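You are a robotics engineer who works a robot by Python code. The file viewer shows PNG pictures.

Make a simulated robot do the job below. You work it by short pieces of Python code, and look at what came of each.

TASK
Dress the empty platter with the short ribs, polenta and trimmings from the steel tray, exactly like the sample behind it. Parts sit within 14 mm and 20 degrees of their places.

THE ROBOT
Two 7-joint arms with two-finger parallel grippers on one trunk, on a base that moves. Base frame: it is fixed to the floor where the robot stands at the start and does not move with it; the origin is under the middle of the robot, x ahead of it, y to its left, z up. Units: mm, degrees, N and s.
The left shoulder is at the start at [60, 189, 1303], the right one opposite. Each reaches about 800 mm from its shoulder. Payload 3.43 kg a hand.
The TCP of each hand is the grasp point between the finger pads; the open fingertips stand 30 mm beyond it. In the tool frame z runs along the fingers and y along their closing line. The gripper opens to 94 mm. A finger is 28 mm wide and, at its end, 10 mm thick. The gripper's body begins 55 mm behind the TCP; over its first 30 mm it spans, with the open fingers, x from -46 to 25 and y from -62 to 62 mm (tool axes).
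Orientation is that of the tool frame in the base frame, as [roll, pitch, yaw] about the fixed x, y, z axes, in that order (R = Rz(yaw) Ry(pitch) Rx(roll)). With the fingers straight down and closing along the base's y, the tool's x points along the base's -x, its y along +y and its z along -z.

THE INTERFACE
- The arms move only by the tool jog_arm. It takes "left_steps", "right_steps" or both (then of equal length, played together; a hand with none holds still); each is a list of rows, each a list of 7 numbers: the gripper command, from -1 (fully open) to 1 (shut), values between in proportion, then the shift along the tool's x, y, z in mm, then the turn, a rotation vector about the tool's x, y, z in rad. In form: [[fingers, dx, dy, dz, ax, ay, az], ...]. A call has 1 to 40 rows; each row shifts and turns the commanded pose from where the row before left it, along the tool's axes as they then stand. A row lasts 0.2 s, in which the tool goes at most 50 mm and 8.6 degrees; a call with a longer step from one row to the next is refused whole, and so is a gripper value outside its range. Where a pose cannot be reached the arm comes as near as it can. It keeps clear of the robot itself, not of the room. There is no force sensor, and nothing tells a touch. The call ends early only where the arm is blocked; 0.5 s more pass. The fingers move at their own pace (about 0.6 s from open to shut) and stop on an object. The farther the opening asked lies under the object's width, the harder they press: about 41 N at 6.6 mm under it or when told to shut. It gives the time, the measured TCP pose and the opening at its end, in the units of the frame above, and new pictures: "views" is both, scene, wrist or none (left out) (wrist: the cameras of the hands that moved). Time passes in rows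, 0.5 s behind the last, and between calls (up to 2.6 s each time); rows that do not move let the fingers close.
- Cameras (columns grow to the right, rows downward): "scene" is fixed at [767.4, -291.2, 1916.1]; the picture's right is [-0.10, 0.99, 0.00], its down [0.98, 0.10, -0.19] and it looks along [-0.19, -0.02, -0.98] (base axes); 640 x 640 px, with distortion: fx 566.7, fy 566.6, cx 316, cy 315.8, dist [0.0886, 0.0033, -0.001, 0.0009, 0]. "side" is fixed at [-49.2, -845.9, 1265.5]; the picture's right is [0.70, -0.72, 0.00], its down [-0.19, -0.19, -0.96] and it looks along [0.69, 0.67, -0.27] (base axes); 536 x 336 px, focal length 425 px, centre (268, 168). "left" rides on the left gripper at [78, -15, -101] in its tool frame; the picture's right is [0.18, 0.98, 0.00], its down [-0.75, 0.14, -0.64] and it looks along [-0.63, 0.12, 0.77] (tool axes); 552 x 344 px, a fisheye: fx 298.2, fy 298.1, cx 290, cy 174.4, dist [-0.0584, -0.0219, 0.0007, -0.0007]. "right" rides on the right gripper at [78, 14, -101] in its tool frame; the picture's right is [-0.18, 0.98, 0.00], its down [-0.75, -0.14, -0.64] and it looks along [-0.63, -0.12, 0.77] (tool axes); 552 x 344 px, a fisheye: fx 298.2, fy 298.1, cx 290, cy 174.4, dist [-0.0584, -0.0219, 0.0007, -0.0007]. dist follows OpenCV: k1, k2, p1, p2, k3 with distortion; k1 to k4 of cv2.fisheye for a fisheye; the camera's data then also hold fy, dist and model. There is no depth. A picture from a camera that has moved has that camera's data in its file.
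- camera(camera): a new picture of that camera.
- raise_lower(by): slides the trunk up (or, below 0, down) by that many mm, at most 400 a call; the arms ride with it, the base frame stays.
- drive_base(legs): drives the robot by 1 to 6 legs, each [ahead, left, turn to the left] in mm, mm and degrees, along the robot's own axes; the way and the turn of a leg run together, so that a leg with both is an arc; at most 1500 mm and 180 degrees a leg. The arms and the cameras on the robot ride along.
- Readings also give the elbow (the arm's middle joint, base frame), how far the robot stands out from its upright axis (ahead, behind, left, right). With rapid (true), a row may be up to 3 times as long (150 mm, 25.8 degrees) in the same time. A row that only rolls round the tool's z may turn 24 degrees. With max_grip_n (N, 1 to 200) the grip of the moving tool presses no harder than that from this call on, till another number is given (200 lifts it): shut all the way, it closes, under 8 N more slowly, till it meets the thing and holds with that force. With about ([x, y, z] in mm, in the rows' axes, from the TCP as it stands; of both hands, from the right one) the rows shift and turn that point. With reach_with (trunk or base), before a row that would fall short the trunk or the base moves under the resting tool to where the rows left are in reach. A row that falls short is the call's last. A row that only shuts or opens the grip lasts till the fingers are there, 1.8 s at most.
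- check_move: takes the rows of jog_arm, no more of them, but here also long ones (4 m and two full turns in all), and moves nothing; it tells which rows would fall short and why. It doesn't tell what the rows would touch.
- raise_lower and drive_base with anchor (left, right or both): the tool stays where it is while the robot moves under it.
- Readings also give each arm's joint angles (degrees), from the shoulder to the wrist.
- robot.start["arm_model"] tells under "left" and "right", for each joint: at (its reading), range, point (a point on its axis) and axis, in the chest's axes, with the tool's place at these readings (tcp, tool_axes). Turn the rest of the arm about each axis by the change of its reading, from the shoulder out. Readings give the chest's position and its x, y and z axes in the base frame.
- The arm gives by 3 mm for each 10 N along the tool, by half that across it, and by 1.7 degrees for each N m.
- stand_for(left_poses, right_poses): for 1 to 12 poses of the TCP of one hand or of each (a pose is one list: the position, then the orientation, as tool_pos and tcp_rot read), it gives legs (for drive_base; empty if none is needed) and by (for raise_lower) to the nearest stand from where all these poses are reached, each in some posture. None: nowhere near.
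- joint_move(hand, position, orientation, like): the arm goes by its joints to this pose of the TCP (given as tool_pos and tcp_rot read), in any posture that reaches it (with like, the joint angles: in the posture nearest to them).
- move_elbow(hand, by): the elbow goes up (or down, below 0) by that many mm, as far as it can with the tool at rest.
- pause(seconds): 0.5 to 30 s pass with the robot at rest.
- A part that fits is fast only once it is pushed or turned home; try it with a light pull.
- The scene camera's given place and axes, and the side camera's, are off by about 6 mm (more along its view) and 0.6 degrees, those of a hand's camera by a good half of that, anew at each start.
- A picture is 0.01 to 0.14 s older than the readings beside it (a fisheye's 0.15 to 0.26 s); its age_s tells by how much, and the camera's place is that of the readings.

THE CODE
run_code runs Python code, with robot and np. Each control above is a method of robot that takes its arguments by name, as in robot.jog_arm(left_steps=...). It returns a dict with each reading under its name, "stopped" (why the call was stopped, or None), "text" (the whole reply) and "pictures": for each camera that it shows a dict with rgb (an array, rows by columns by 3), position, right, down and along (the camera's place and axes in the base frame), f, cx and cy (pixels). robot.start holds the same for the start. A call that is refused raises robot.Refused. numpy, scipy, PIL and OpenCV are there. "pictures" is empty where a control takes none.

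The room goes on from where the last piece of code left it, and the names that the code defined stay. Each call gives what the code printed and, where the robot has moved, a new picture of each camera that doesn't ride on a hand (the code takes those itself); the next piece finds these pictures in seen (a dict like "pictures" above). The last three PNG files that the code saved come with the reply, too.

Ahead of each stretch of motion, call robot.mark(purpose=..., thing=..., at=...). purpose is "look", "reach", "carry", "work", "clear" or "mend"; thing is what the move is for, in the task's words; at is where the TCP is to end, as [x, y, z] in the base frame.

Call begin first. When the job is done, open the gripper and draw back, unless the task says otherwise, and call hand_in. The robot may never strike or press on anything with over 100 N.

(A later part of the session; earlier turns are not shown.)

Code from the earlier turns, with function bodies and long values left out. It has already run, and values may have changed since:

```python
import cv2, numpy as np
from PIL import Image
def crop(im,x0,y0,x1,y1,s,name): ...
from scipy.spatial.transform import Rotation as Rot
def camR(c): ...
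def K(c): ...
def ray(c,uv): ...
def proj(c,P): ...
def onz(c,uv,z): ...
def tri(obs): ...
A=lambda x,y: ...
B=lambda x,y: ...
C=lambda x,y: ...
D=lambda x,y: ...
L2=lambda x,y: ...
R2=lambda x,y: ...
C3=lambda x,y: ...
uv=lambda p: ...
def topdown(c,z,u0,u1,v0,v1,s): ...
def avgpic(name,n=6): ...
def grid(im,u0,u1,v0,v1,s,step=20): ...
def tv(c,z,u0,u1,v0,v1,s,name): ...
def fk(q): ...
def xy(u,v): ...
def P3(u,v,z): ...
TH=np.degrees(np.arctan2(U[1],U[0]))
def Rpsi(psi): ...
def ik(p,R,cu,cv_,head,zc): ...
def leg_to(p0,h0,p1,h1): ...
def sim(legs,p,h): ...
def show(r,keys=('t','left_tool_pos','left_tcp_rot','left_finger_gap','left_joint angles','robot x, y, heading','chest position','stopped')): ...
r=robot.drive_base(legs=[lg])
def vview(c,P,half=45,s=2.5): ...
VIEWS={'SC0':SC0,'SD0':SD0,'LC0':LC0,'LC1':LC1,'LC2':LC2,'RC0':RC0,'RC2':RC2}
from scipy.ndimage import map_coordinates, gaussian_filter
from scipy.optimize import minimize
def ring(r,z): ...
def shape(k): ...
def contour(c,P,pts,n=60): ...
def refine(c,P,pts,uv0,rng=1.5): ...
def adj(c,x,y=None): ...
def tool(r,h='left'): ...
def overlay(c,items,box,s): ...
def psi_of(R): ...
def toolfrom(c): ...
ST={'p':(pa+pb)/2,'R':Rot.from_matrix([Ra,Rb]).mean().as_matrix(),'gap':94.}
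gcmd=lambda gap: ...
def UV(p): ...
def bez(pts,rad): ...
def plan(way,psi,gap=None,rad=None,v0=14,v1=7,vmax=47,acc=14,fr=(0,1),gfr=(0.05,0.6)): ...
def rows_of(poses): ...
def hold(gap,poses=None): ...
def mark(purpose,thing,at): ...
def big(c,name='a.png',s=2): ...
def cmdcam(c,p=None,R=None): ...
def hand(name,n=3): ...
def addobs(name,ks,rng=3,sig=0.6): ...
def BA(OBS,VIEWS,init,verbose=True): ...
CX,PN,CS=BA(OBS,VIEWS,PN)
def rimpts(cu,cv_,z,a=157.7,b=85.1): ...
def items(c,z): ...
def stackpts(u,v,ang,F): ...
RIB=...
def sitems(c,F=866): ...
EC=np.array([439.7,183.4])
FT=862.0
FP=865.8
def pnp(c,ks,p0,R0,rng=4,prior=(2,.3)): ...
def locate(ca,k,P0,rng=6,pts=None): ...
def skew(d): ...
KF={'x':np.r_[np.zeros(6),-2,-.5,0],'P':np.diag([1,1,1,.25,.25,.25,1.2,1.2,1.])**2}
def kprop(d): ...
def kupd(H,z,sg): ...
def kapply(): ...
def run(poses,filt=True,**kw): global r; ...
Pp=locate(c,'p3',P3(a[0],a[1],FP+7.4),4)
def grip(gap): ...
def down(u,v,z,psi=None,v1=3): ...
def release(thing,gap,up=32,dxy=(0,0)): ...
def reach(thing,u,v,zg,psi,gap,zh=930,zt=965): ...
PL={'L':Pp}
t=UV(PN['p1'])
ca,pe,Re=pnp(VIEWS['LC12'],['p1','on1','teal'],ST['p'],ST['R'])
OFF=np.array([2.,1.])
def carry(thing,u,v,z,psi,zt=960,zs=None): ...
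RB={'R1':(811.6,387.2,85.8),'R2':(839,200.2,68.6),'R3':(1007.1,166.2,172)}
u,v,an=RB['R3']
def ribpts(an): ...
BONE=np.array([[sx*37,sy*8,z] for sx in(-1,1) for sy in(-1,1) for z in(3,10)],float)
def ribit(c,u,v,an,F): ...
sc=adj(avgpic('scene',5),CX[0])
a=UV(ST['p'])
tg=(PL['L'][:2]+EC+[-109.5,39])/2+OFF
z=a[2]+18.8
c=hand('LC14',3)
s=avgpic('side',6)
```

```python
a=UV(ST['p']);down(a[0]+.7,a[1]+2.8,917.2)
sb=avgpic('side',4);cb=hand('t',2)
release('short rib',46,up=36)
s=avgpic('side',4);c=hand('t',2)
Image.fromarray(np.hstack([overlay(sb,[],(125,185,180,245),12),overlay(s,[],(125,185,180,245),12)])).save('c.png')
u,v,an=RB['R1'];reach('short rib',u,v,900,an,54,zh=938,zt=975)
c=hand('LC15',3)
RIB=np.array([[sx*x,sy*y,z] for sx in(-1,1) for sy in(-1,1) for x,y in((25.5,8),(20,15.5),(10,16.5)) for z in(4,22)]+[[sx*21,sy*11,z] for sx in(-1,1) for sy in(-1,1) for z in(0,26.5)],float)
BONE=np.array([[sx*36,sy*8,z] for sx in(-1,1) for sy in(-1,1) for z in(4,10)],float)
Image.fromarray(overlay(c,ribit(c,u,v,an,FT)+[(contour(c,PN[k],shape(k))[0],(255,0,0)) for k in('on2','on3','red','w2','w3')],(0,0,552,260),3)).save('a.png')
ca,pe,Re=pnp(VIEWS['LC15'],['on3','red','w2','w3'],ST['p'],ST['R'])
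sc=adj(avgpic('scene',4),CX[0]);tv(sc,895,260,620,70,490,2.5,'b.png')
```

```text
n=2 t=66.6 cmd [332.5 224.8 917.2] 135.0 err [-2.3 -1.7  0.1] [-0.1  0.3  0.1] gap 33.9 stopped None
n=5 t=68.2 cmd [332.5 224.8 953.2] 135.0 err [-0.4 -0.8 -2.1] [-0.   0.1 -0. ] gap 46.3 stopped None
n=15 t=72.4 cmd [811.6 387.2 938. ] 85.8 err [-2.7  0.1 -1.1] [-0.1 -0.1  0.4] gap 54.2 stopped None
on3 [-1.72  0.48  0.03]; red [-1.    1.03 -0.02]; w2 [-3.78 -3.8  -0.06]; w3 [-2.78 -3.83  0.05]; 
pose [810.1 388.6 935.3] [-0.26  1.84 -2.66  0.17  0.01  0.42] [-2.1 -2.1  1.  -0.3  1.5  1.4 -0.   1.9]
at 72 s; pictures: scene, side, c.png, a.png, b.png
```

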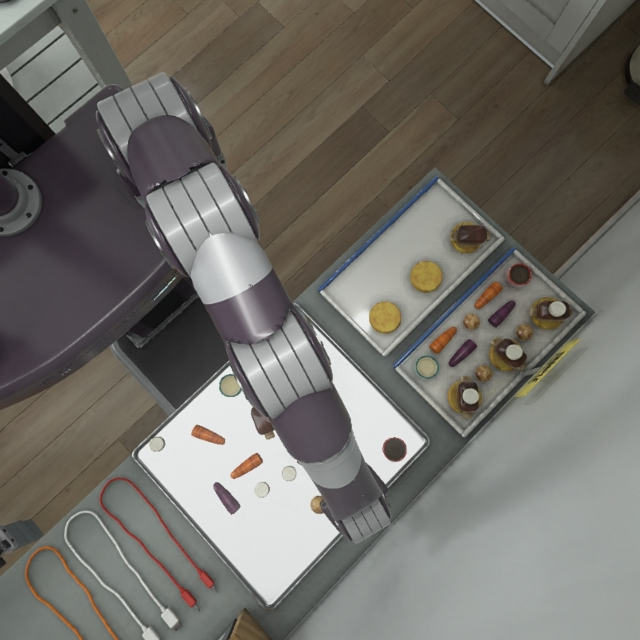

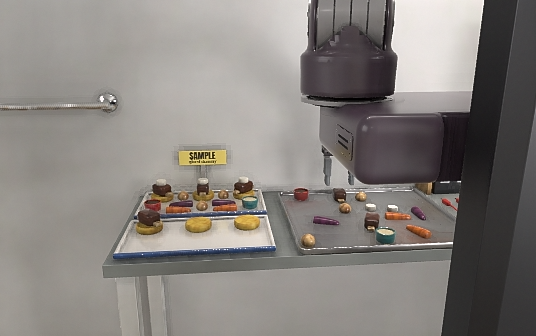

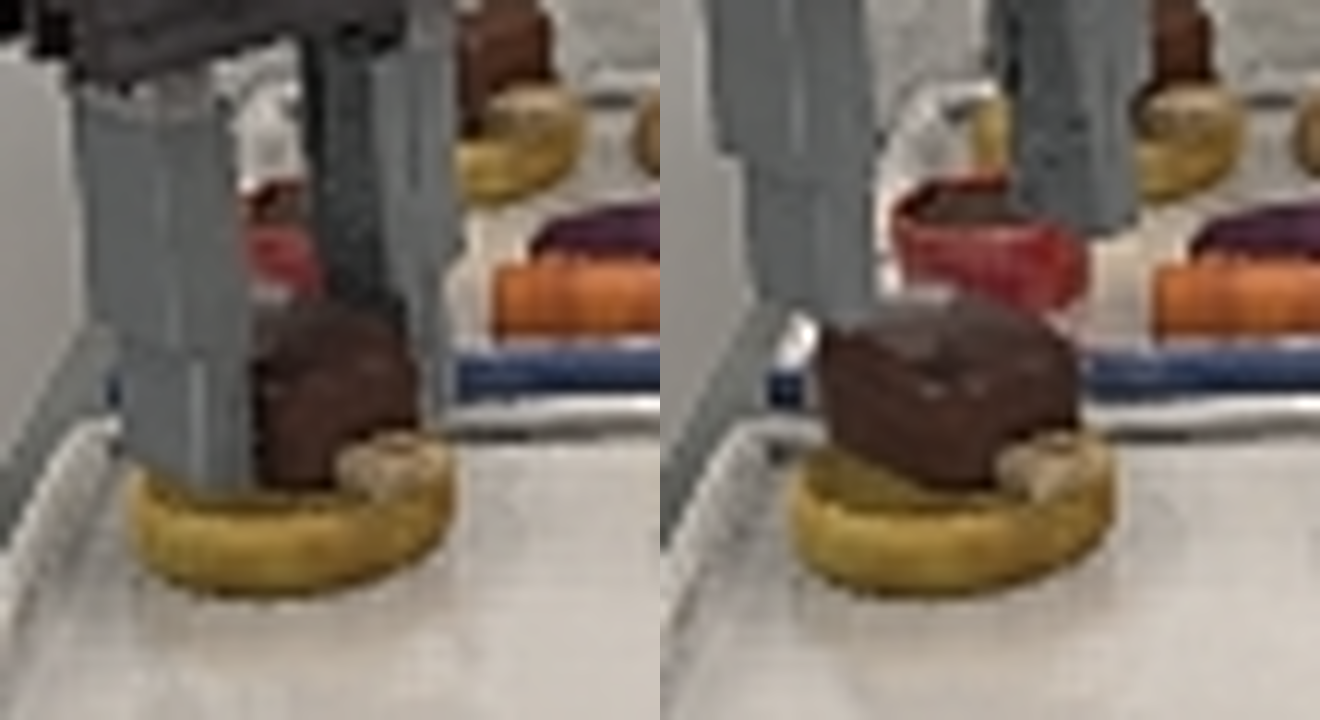

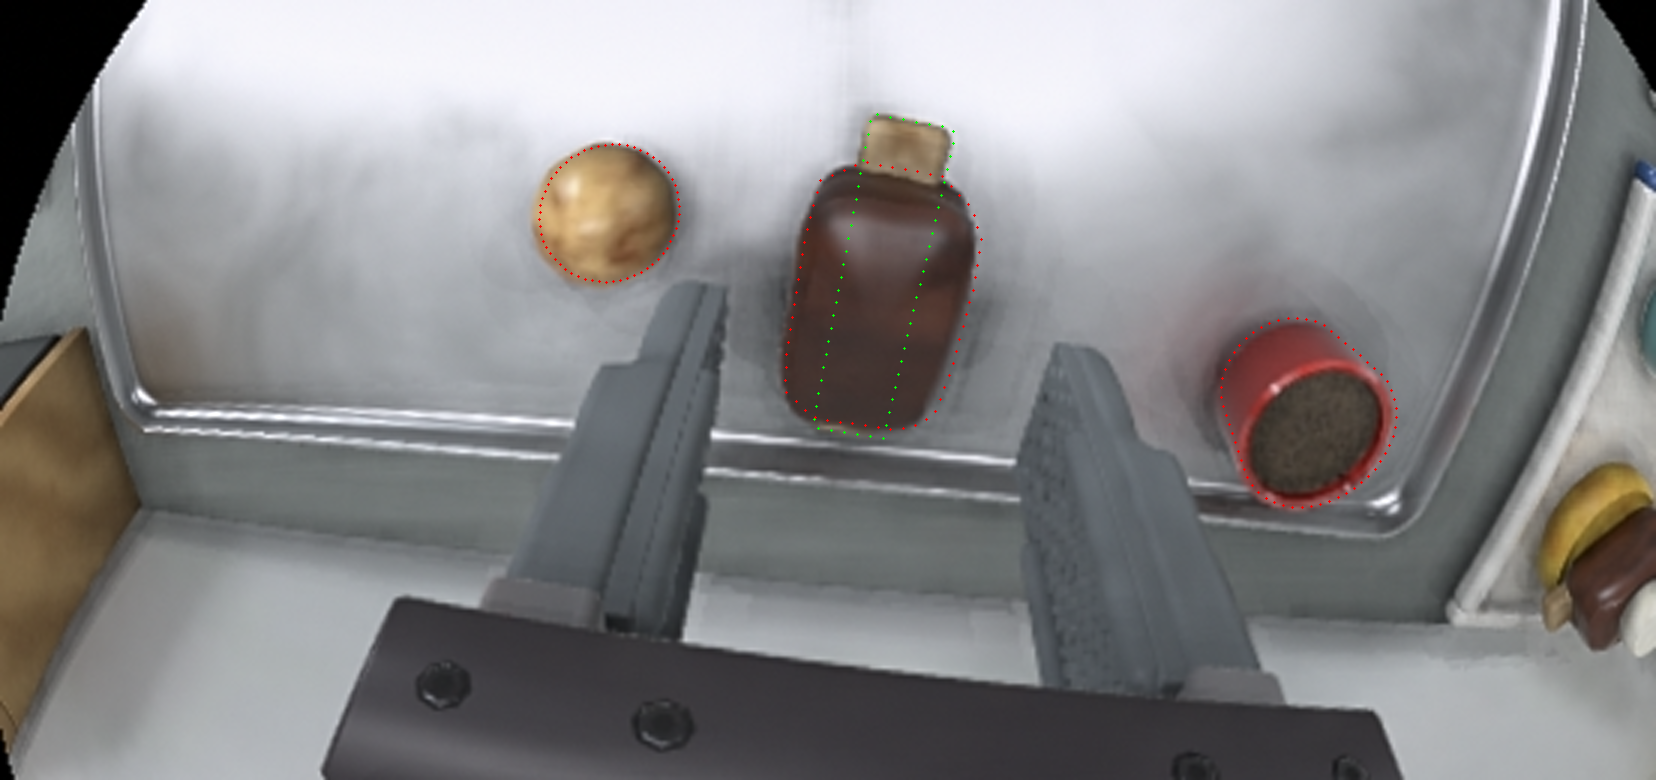

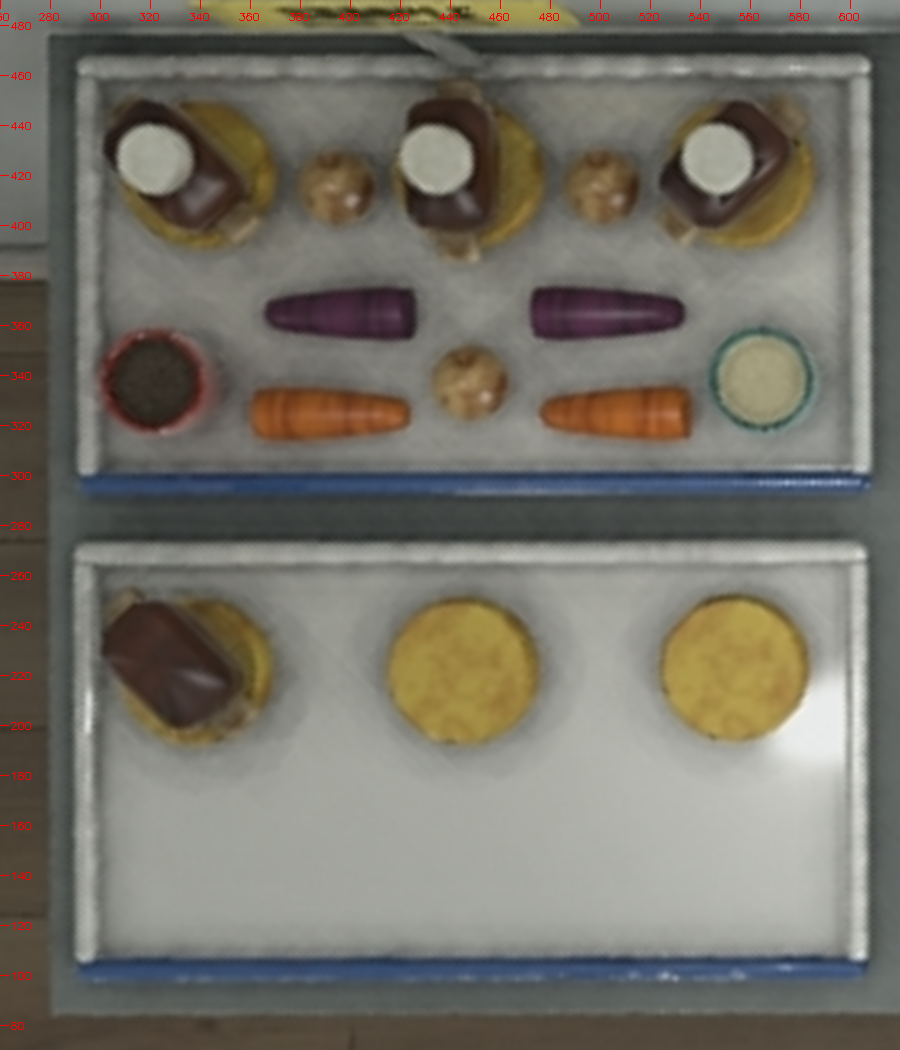

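```python
down(812.3,387.4,899.5)
grip(25);assert 30<r['left_finger_gap']<37
OFF=np.array([1.5,1.5])
tg=(PL['M'][:2]+EC+[0,39.7])/2+OFF
carry('short rib',tg[0],tg[1],917.5,90,zt=978,zs=30)
sb=avgpic('side',3)
release('short rib',46,up=36)
s=avgpic('side',3)
Image.fromarray(np.hstack([overlay(sb,[],(170,185,225,245),12),overlay(s,[],(170,185,225,245),12)])).save('c.png')
u,v,an=RB['R2'];reach('short rib',u,v,900,an,54,zh=938,zt=975)
c=hand('LC16',3)
Image.fromarray(overlay(c,ribit(c,u,v,an,FT)+[(contour(c,PN[k],shape(k))[0],(255,0,0)) for k in('on2','w2','w3','teal')],(0,0,552,260),3)).save('a.png')
sc=adj(avgpic('scene',4),CX[0]);tv(sc,895,260,620,70,490,2.5,'b.png')
```

```text
n=4 t=73.7 cmd [812.3 387.4 899.5] 85.8 err [-3.4 -0.3 -2.6] [-0.1  0.   0.4] gap 54.2 stopped None
n=2 t=75.8 cmd [812.3 387.4 899.2] 85.8 err [-2.1 -0.4 -0.9] [-0.3  0.2  0.3] gap 34.3 stopped None
n=15 t=80.0 cmd [440.7 223.4 917.5] 90.0 err [-1.2 -0.3  1.4] [-0.2 -0.1 -0. ] gap 34.3 stopped None
n=5 t=81.6 cmd [440.7 223.5 953.7] 90.0 err [-4.  -1.5 -0.2] [-0.2 -0.1 -0. ] gap 46.1 stopped None
n=13 t=85.3 cmd [839.  200.2 938. ] 68.6 err [-3.6  0.3 -1.9] [-0.1 -0.1  0.2] gap 54.2 stopped None
at 85 s; pictures: scene, side, c.png, a.png, b.png
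```

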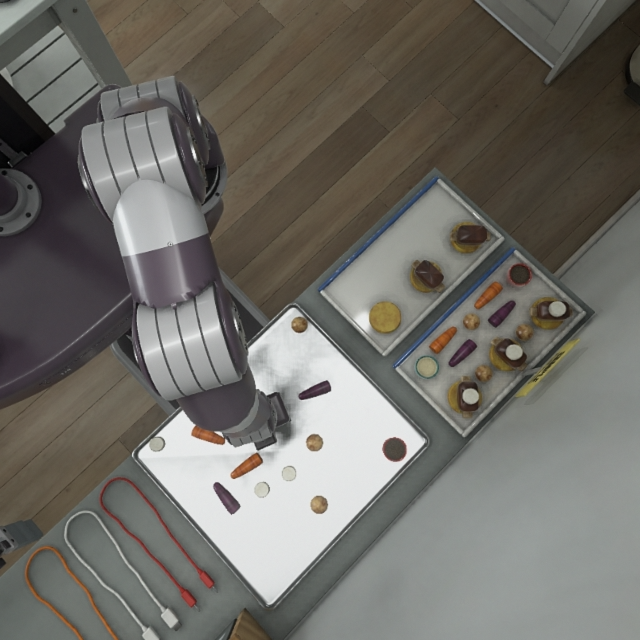

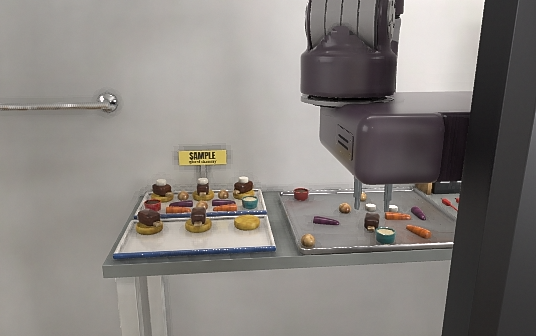

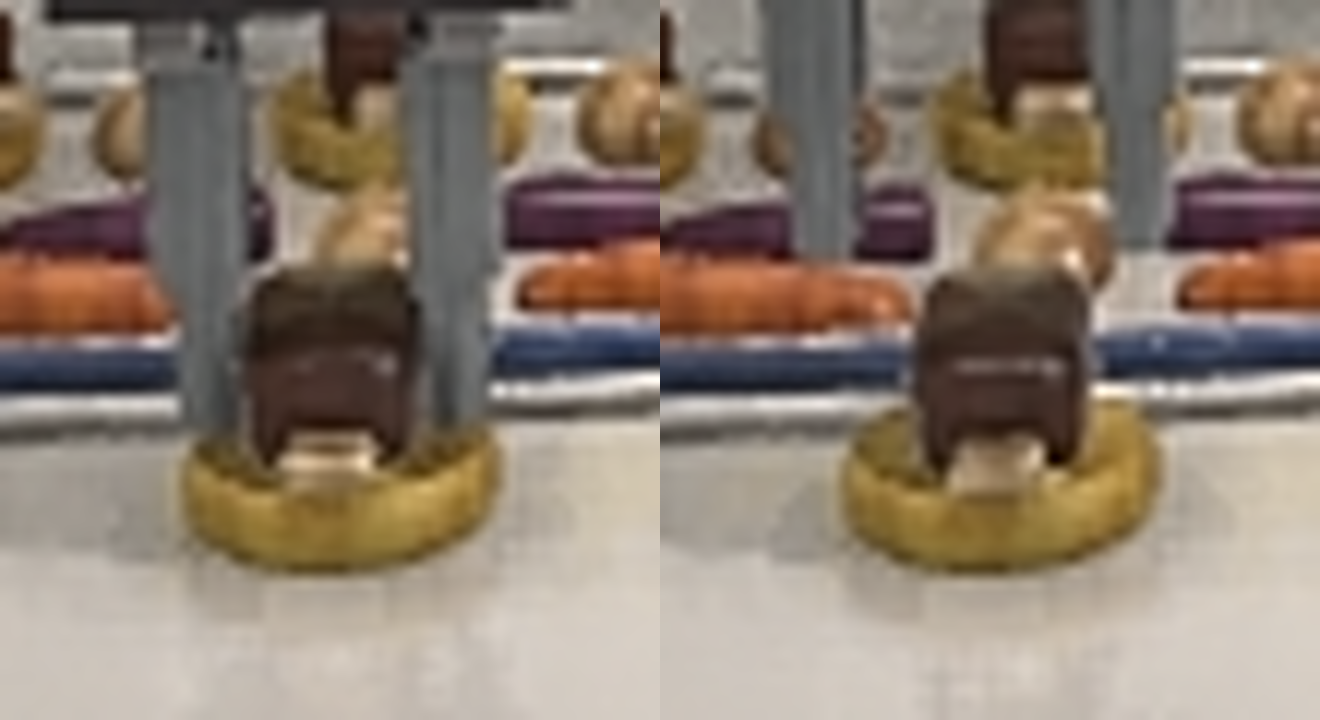

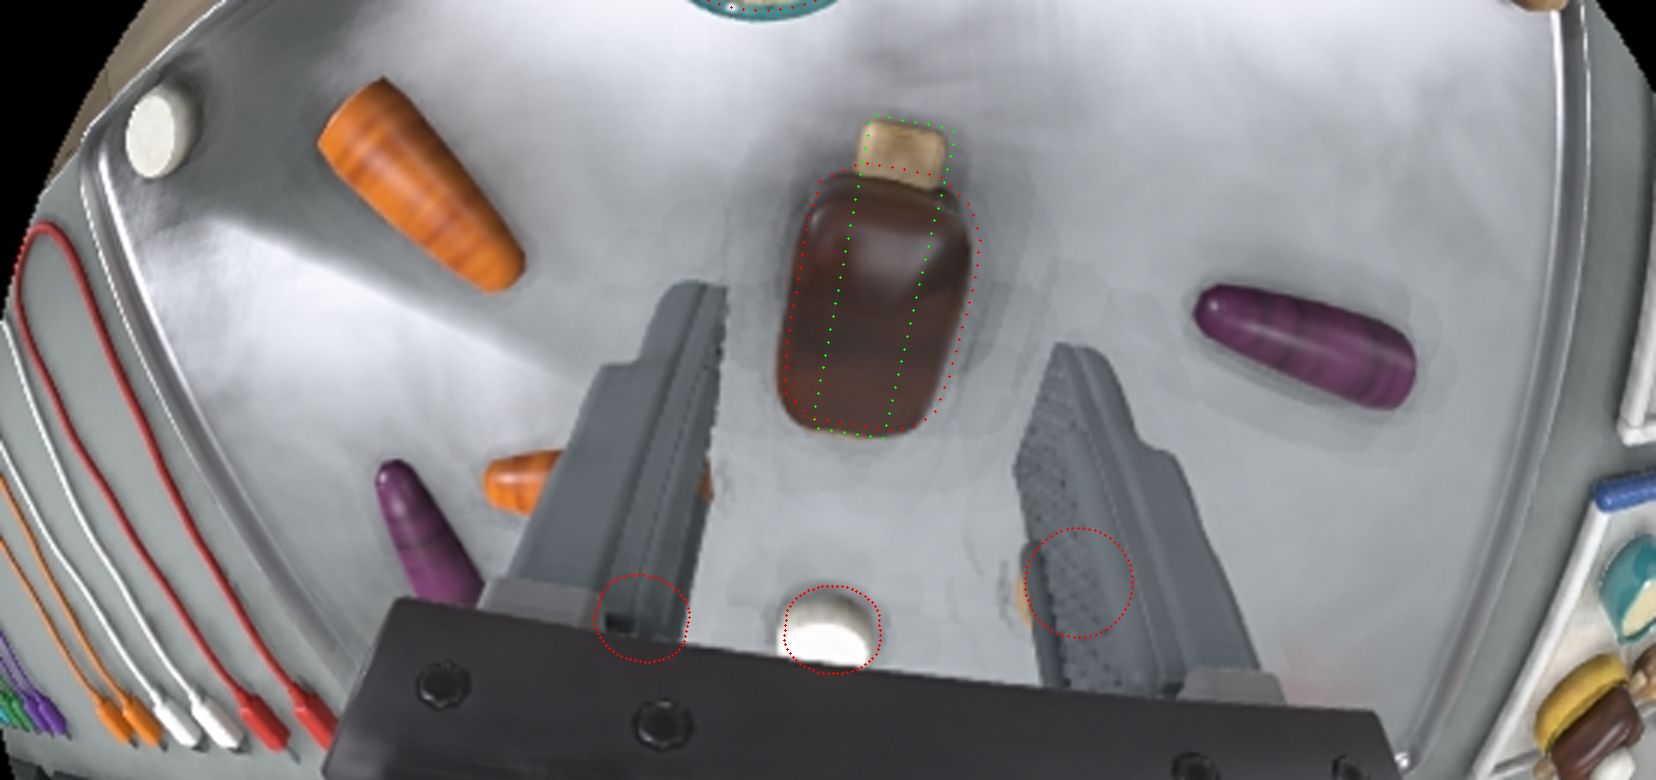

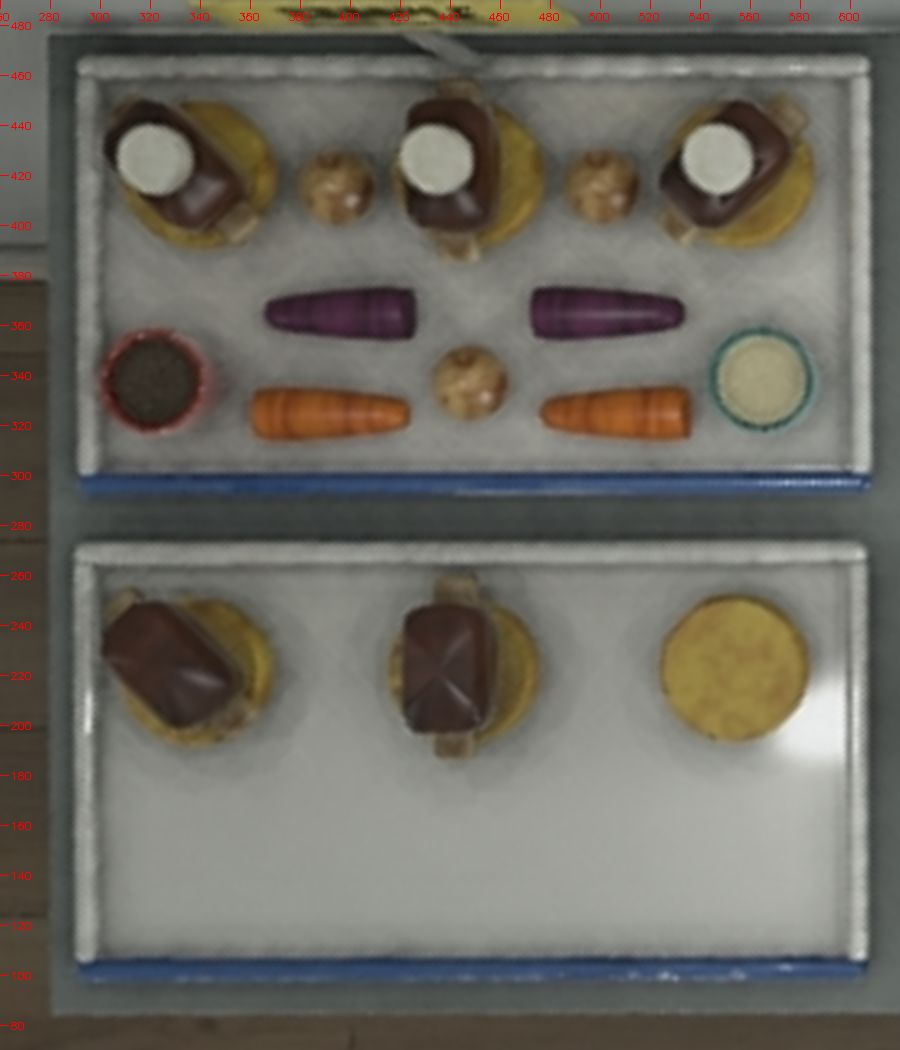

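```python
down(840.5,200.3,899.8)
grip(25);assert 30<r['left_finger_gap']<37
tg=(PL['R'][:2]+EC+[109.5,39.7])/2+OFF-[.5,0]
carry('short rib',tg[0],tg[1],917.6,45,zt=968,zs=25)
release('short rib',46,up=36)
t=UV(PN['red']);t[1]+=1;reach('red sauce cup',t[0],t[1],902,90,60,zh=938,zt=972)
c=hand('LC17',3)
CUP=np.vstack([ring(17.5,-12),ring(20,10),ring(20.3,12)])
_shape=shape
def shape(k): return CUP if k in('red','teal','c') else _shape(k)
P=locate(c,'red',PN['red'],4)
Image.fromarray(overlay(c,[(contour(c,P,shape('red'))[0],(255,0,0))]+[(contour(c,PN[k],shape(k))[0],(255,0,0)) for k in('on2','on3','w2')],(0,0,552,260),3)).save('a.png')
sc=adj(avgpic('scene',4),CX[0]);tv(sc,895,260,620,70,490,2.5,'b.png')
```

```text
n=4 t=86.4 cmd [840.5 200.3 899.8] 68.6 err [-2.2 -0.  -0.8] [-0.2 -0.   0.2] gap 54.2 stopped None
n=2 t=88.9 cmd [840.5 200.3 899.5] 68.6 err [-2.   0.2 -0.2] [-0.1  0.2  0.1] gap 34.2 stopped None
n=12 t=91.8 cmd [550.4 223.8 917.6] 45.0 err [-3.4 -0.4  0.4] [-0.2  0.1  0.3] gap 34.2 stopped None
n=5 t=93.4 cmd [550.2 223.8 953.7] 45.0 err [-3.3 -0.9 -1. ] [-0.3  0.1  0.3] gap 46.1 stopped None
n=10 t=95.7 cmd [707.9 400.5 938. ] 90.0 err [-1.  -0.9 -2.6] [-0.2  0.2 -0. ] gap 60.2 stopped None
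red [708.6 399.5 874.4] [ 0.03 -0.    0.03]
at 96 s; pictures: scene, side, a.png, b.png
```

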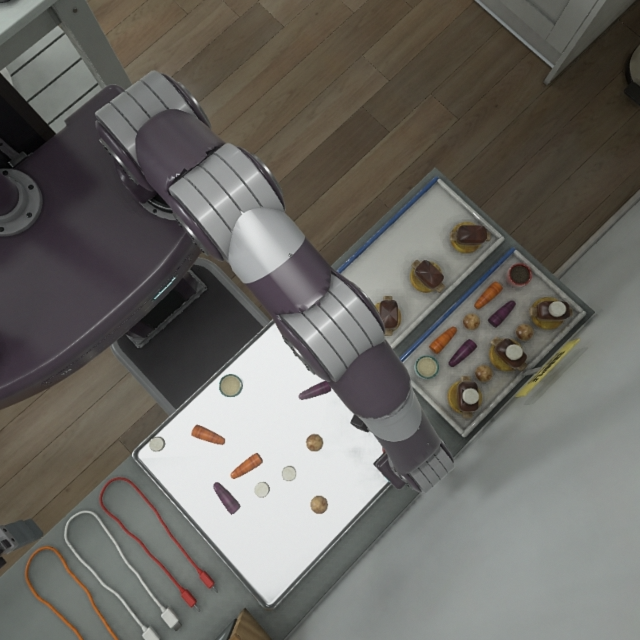

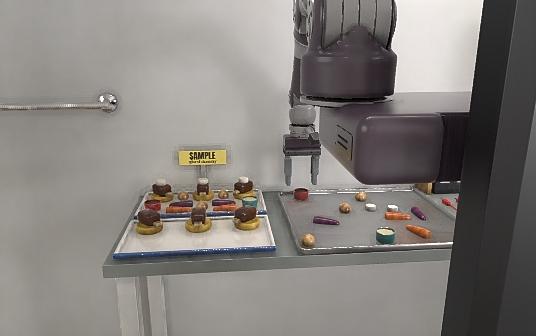

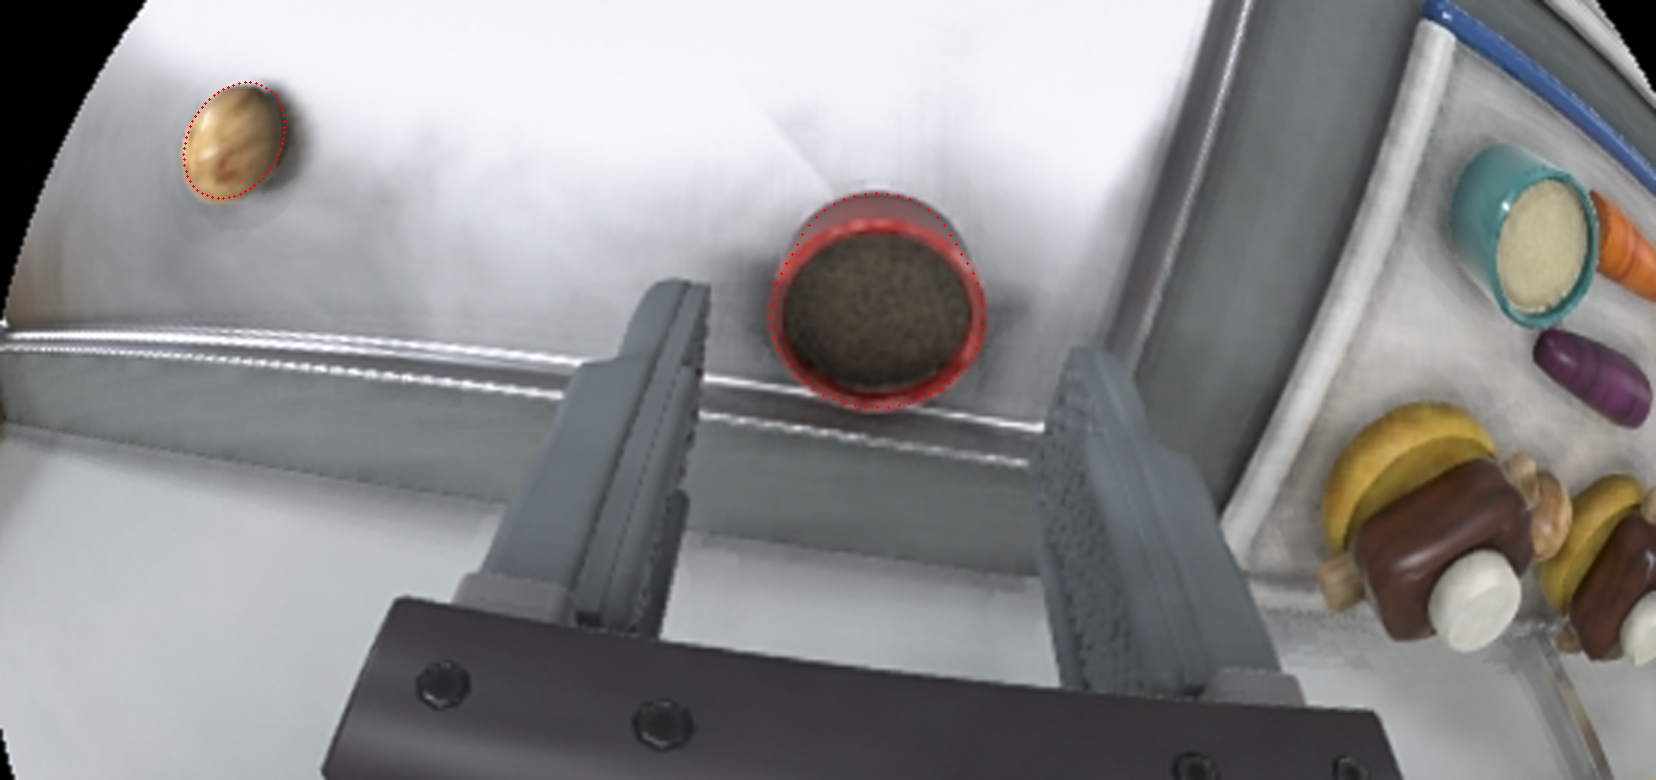

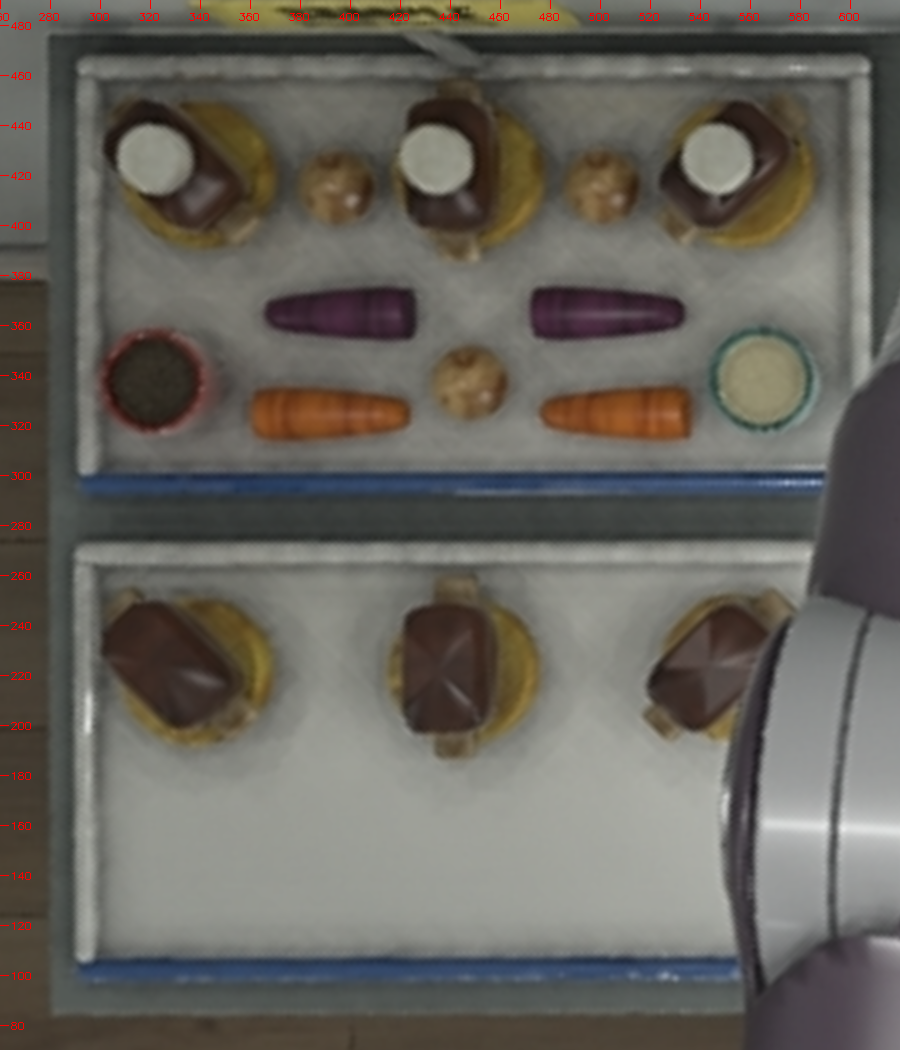

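```python
down(708.6,399.7,902.3)
grip(35);assert 38<r['left_finger_gap']<45
tg=EC+[-122,-44.5]+[2,2]
carry('red sauce cup',tg[0],tg[1],904.8,90,zt=982,zs=35)
sb=avgpic('side',3)
release('red sauce cup',52,up=34)
s=avgpic('side',3)
Image.fromarray(np.hstack([overlay(sb,[],(110,200,170,260),11),overlay(s,[],(110,200,170,260),11)])).save('c.png')
t=UV(PN['teal']);reach('teal sauce cup',t[0]-1,t[1],902,90,60,zh=938,zt=965)
c=hand('LC18',3)
P=locate(c,'teal',PN['teal'],4)
Image.fromarray(overlay(c,[(contour(c,P,shape('red'))[0],(255,0,0))]+[(contour(c,PN[k],shape(k))[0],(255,0,0)) for k in('on1','w1')],(0,0,552,260),3)).save('a.png')
sc=adj(avgpic('scene',4),CX[0]);tv(sc,885,260,620,70,490,2.5,'b.png')
```

```text
n=4 t=96.9 cmd [708.6 399.7 902.3] 90.0 err [-1.9  0.8 -0.9] [-0.1  0.2 -0.1] gap 60.2 stopped None
n=2 t=99.0 cmd [708.6 399.7 902. ] 90.0 err [-2.8  1.1 -1.1] [-0.1  0.1 -0.2] gap 40.6 stopped None
n=17 t=102.8 cmd [319.7 140.9 904.8] 90.0 err [-2.4 -0.1  0.8] [ 0.   0.1 -0.2] gap 40.6 stopped None
n=5 t=105.0 cmd [319.6 141.  939. ] 90.0 err [-3.  -0.6 -1.8] [-0.1  0.  -0.2] gap 51.5 stopped None
n=15 t=108.5 cmd [840.6 115.6 938. ] 90.0 err [ 0.5 -1.3 -1. ] [ 0.1  0.1 -0.1] gap 59.8 stopped None
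teal [838.5 117.8 874.4] [-0.24  0.1   0.02]
at 108 s; pictures: scene, side, c.png, a.png, b.png
```

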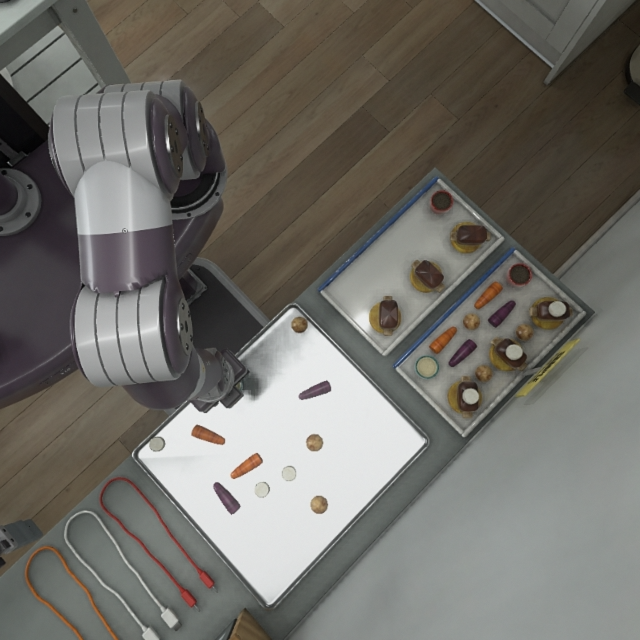

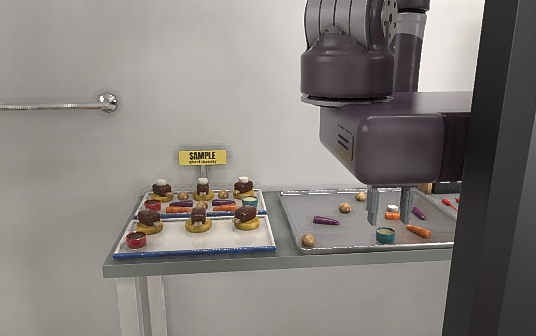

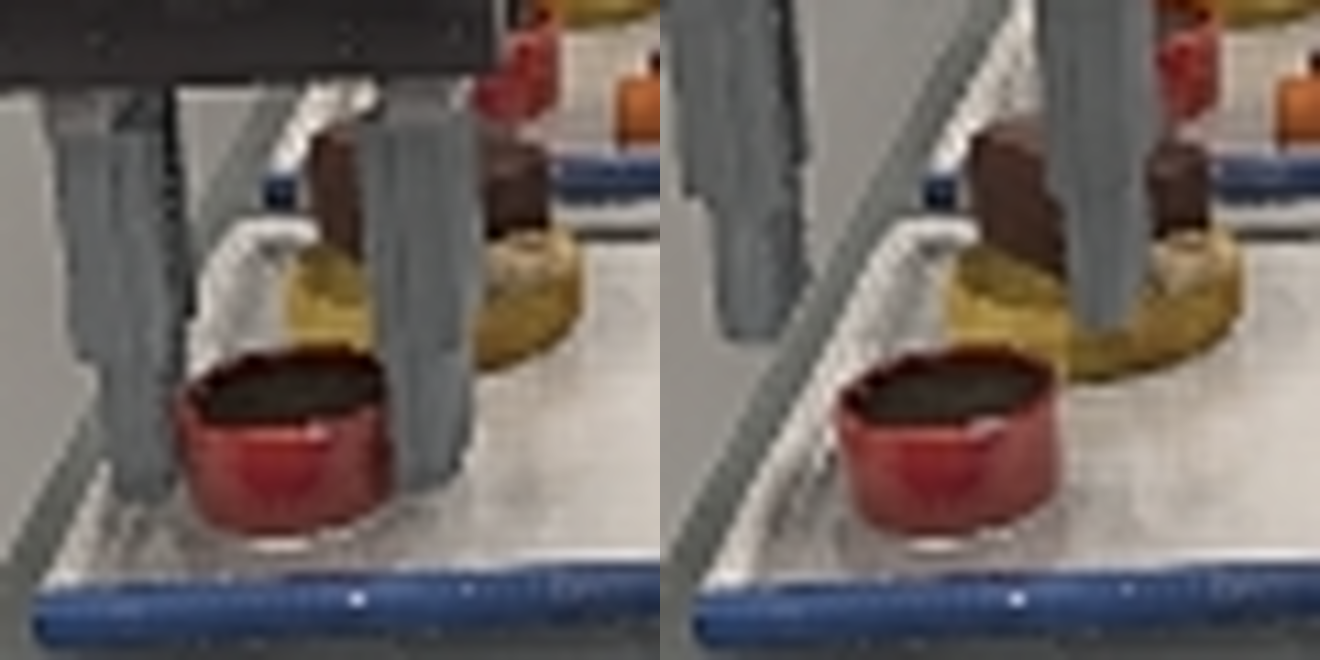

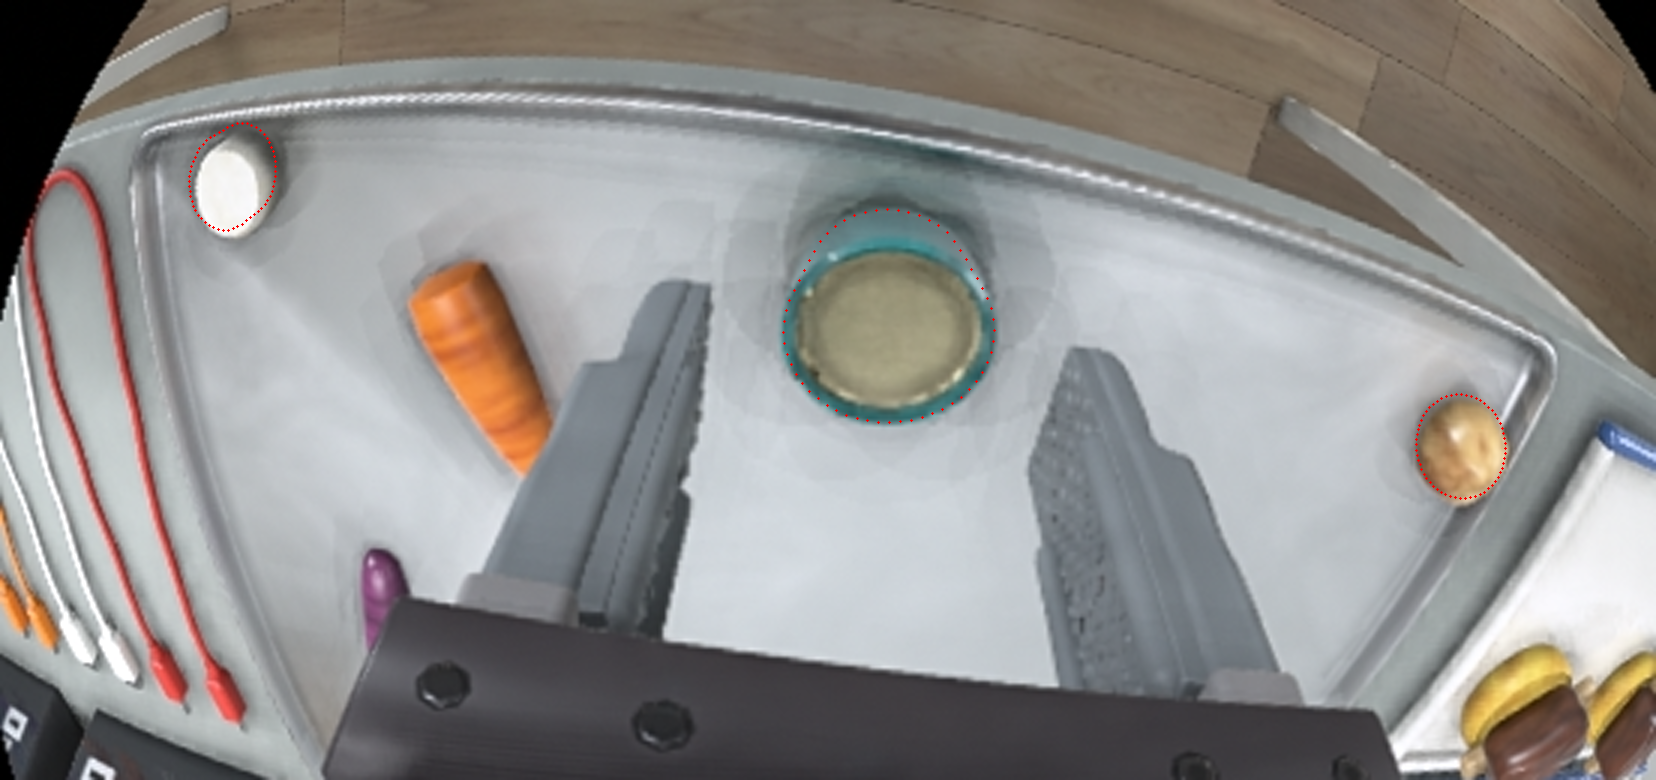

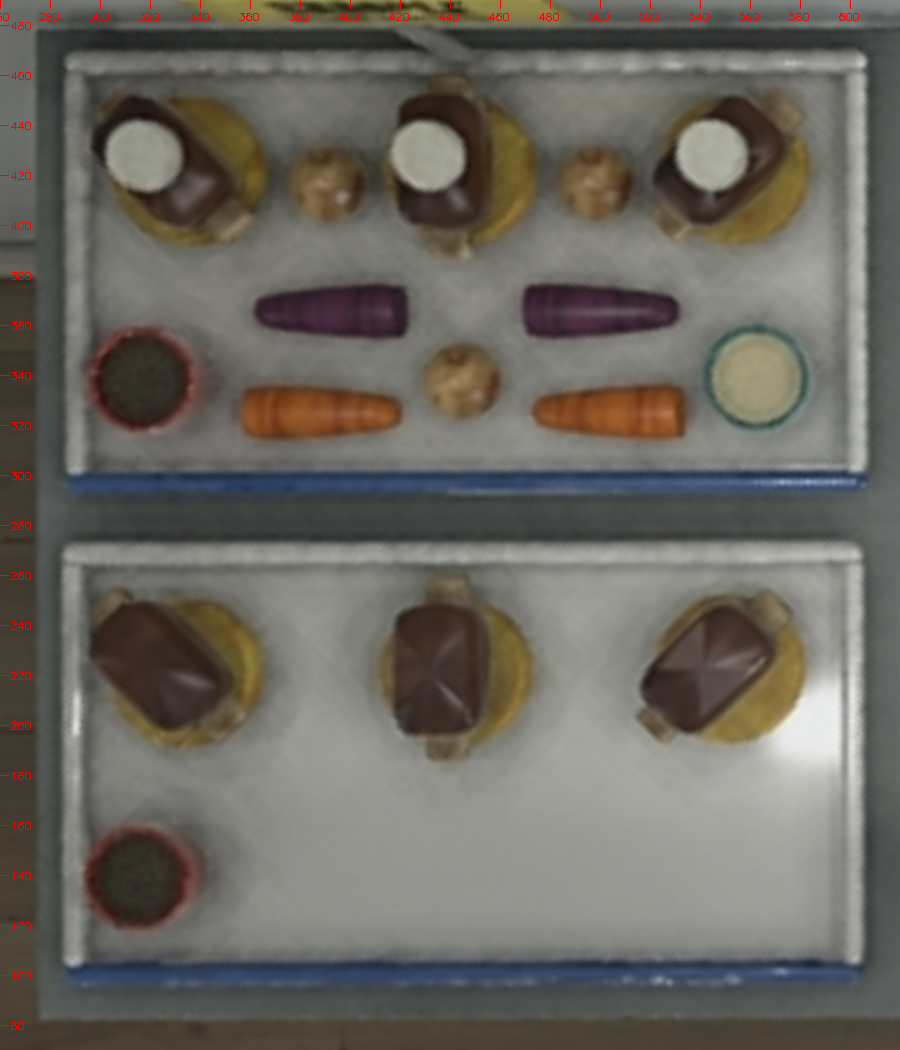

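```python
prof=[(-30,9.3),(-28,10.3),(-15,10.5),(0,9.3),(15,7.6),(27,5.6),(30,3)]
CAR=np.array([[s_,rr*np.cos(a_),max(0,7.2+rr*np.sin(a_))] for s_,rr in prof for a_ in np.linspace(0,2*np.pi,20,endpoint=False)])
def rot(pts,an): return pts@Rot.from_euler('z',an+TH,degrees=True).as_matrix().T
def fit3(c,pts,u,v,an,F,rng=2):
    lab=cv2.cvtColor(c['rgb'].astype(np.float32)/255,cv2.COLOR_RGB2Lab);lab[...,0]*=0.6
    def sm(q): return np.stack([map_coordinates(lab[...,i],[q[:,1],q[:,0]],order=1,mode='nearest') for i in range(3)],1)
    def f(x):
        q,nm=contour(c,P3(u+x[0],v+x[1],F),rot(pts,an+x[2]),80);g=np.linalg.norm(sm(q+1.1*nm)-sm(q-1.1*nm),axis=1);return -np.mean(np.sqrt(g+1))
    b=min(((f([a_,b_,0]),a_,b_,0) for a_ in np.linspace(-rng,rng,5) for b_ in np.linspace(-rng,rng,5)))[1:]
    x=minimize(f,b,method='Nelder-Mead',options={'initial_simplex':np.array(b)+np.vstack([np.zeros(3),np.diag([.7,.7,1.5])]),'xatol':.05}).x
    return np.array([u+x[0],v+x[1],an+x[2]])
CR={'PA':(739.8,228.4,-22.5),'PB':(977,251.3,-93),'OA':(917.7,239.2,-10.2),'OB':(929.1,154.4,113.5)}
for k in CR: CR[k]=fit3(CS['SC0'],CAR,*CR[k],FT);print(k,CR[k].round(1))
SCR={'PL':(386.5,366.7,180),'PR':(496.5,366.7,0),'OL':(385,325.7,0),'OR':(498,325.7,180)}
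for k in SCR: print(k,fit3(CS['LC0'],CAR,*SCR[k],FP).round(1),end=' ');SCR[k]=fit3(CS['SC0'],CAR,*SCR[k],FP);print(SCR[k].round(1))
down(838.8,117.3,902.3)
grip(35);assert 38<r['left_finger_gap']<45
tg=EC+[122,-44.5]+[1,1]
carry('teal sauce cup',tg[0],tg[1],905,90,zt=955,zs=22)
release('teal sauce cup',52,up=34)
def cargrasp(x,s0=-6): return x[0]+s0*np.cos(np.radians(x[2])),x[1]+s0*np.sin(np.radians(x[2]))
u,v=cargrasp(CR['PB']);reach('purple carrot',u,v,895,CR['PB'][2]+180,42,zh=928,zt=965)
c=hand('LC19',3);x=fit3(c,CAR,*CR['PB'],FT,3);print(x.round(1))
Image.fromarray(overlay(c,[(contour(c,P3(x[0],x[1],FT),rot(CAR,x[2]))[0],(255,0,0))]+[(contour(c,PN[k],shape(k))[0],(255,0,0)) for k in('on2','on3','w2','w3')],(0,0,552,260),3)).save('a.png')
sc=adj(avgpic('scene',4),CX[0]);tv(sc,885,260,620,70,490,2.5,'b.png')
```

```text
PA [738.5 228.5 -22.8]
PB [977.1 251.3 -93.2]
OA [917.9 239.  -10.6]
OB [928.4 154.1 114.5]
PL [381.6 363.5 180.6] [386.8 366.6 180.1]
PR [491.8 363.3  -1.2] [ 4.983e+02  3.667e+02 -4.000e-01]
OL [380.9 323.2  -1. ] [ 3.855e+02  3.255e+02 -3.000e-01]
OR [493.  323.2 180.1] [499.7 325.8 180.2]
n=4 t=110.3 cmd [838.8 117.3 902.3] 90.0 err [-1.4 -0.9 -1.1] [ 0.1  0.1 -0.1] gap 59.8 stopped None
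n=2 t=112.4 cmd [838.8 117.3 902. ] 90.0 err [-0.5 -0.8  0.3] [-0.1  0.3 -0.1] gap 40.5 stopped None
n=12 t=115.1 cmd [562.7 139.9 905. ] 90.0 err [-2.9  0.4  0.4] [-0.1  0.2 -0.1] gap 40.5 stopped None
n=5 t=117.0 cmd [562.6 140.  939.1] 90.0 err [-3.2  0.6  0.8] [-0.1  0.2 -0.1] gap 51.8 stopped None
n=14 t=120.1 cmd [977.5 257.3 928. ] 86.8 err [ 0.6 -0.3 -1.5] [0.  0.2 0.2] gap 41.5 stopped None
[977.9 247.9 -93.3]
at 120 s; pictures: scene, side, a.png, b.png
```

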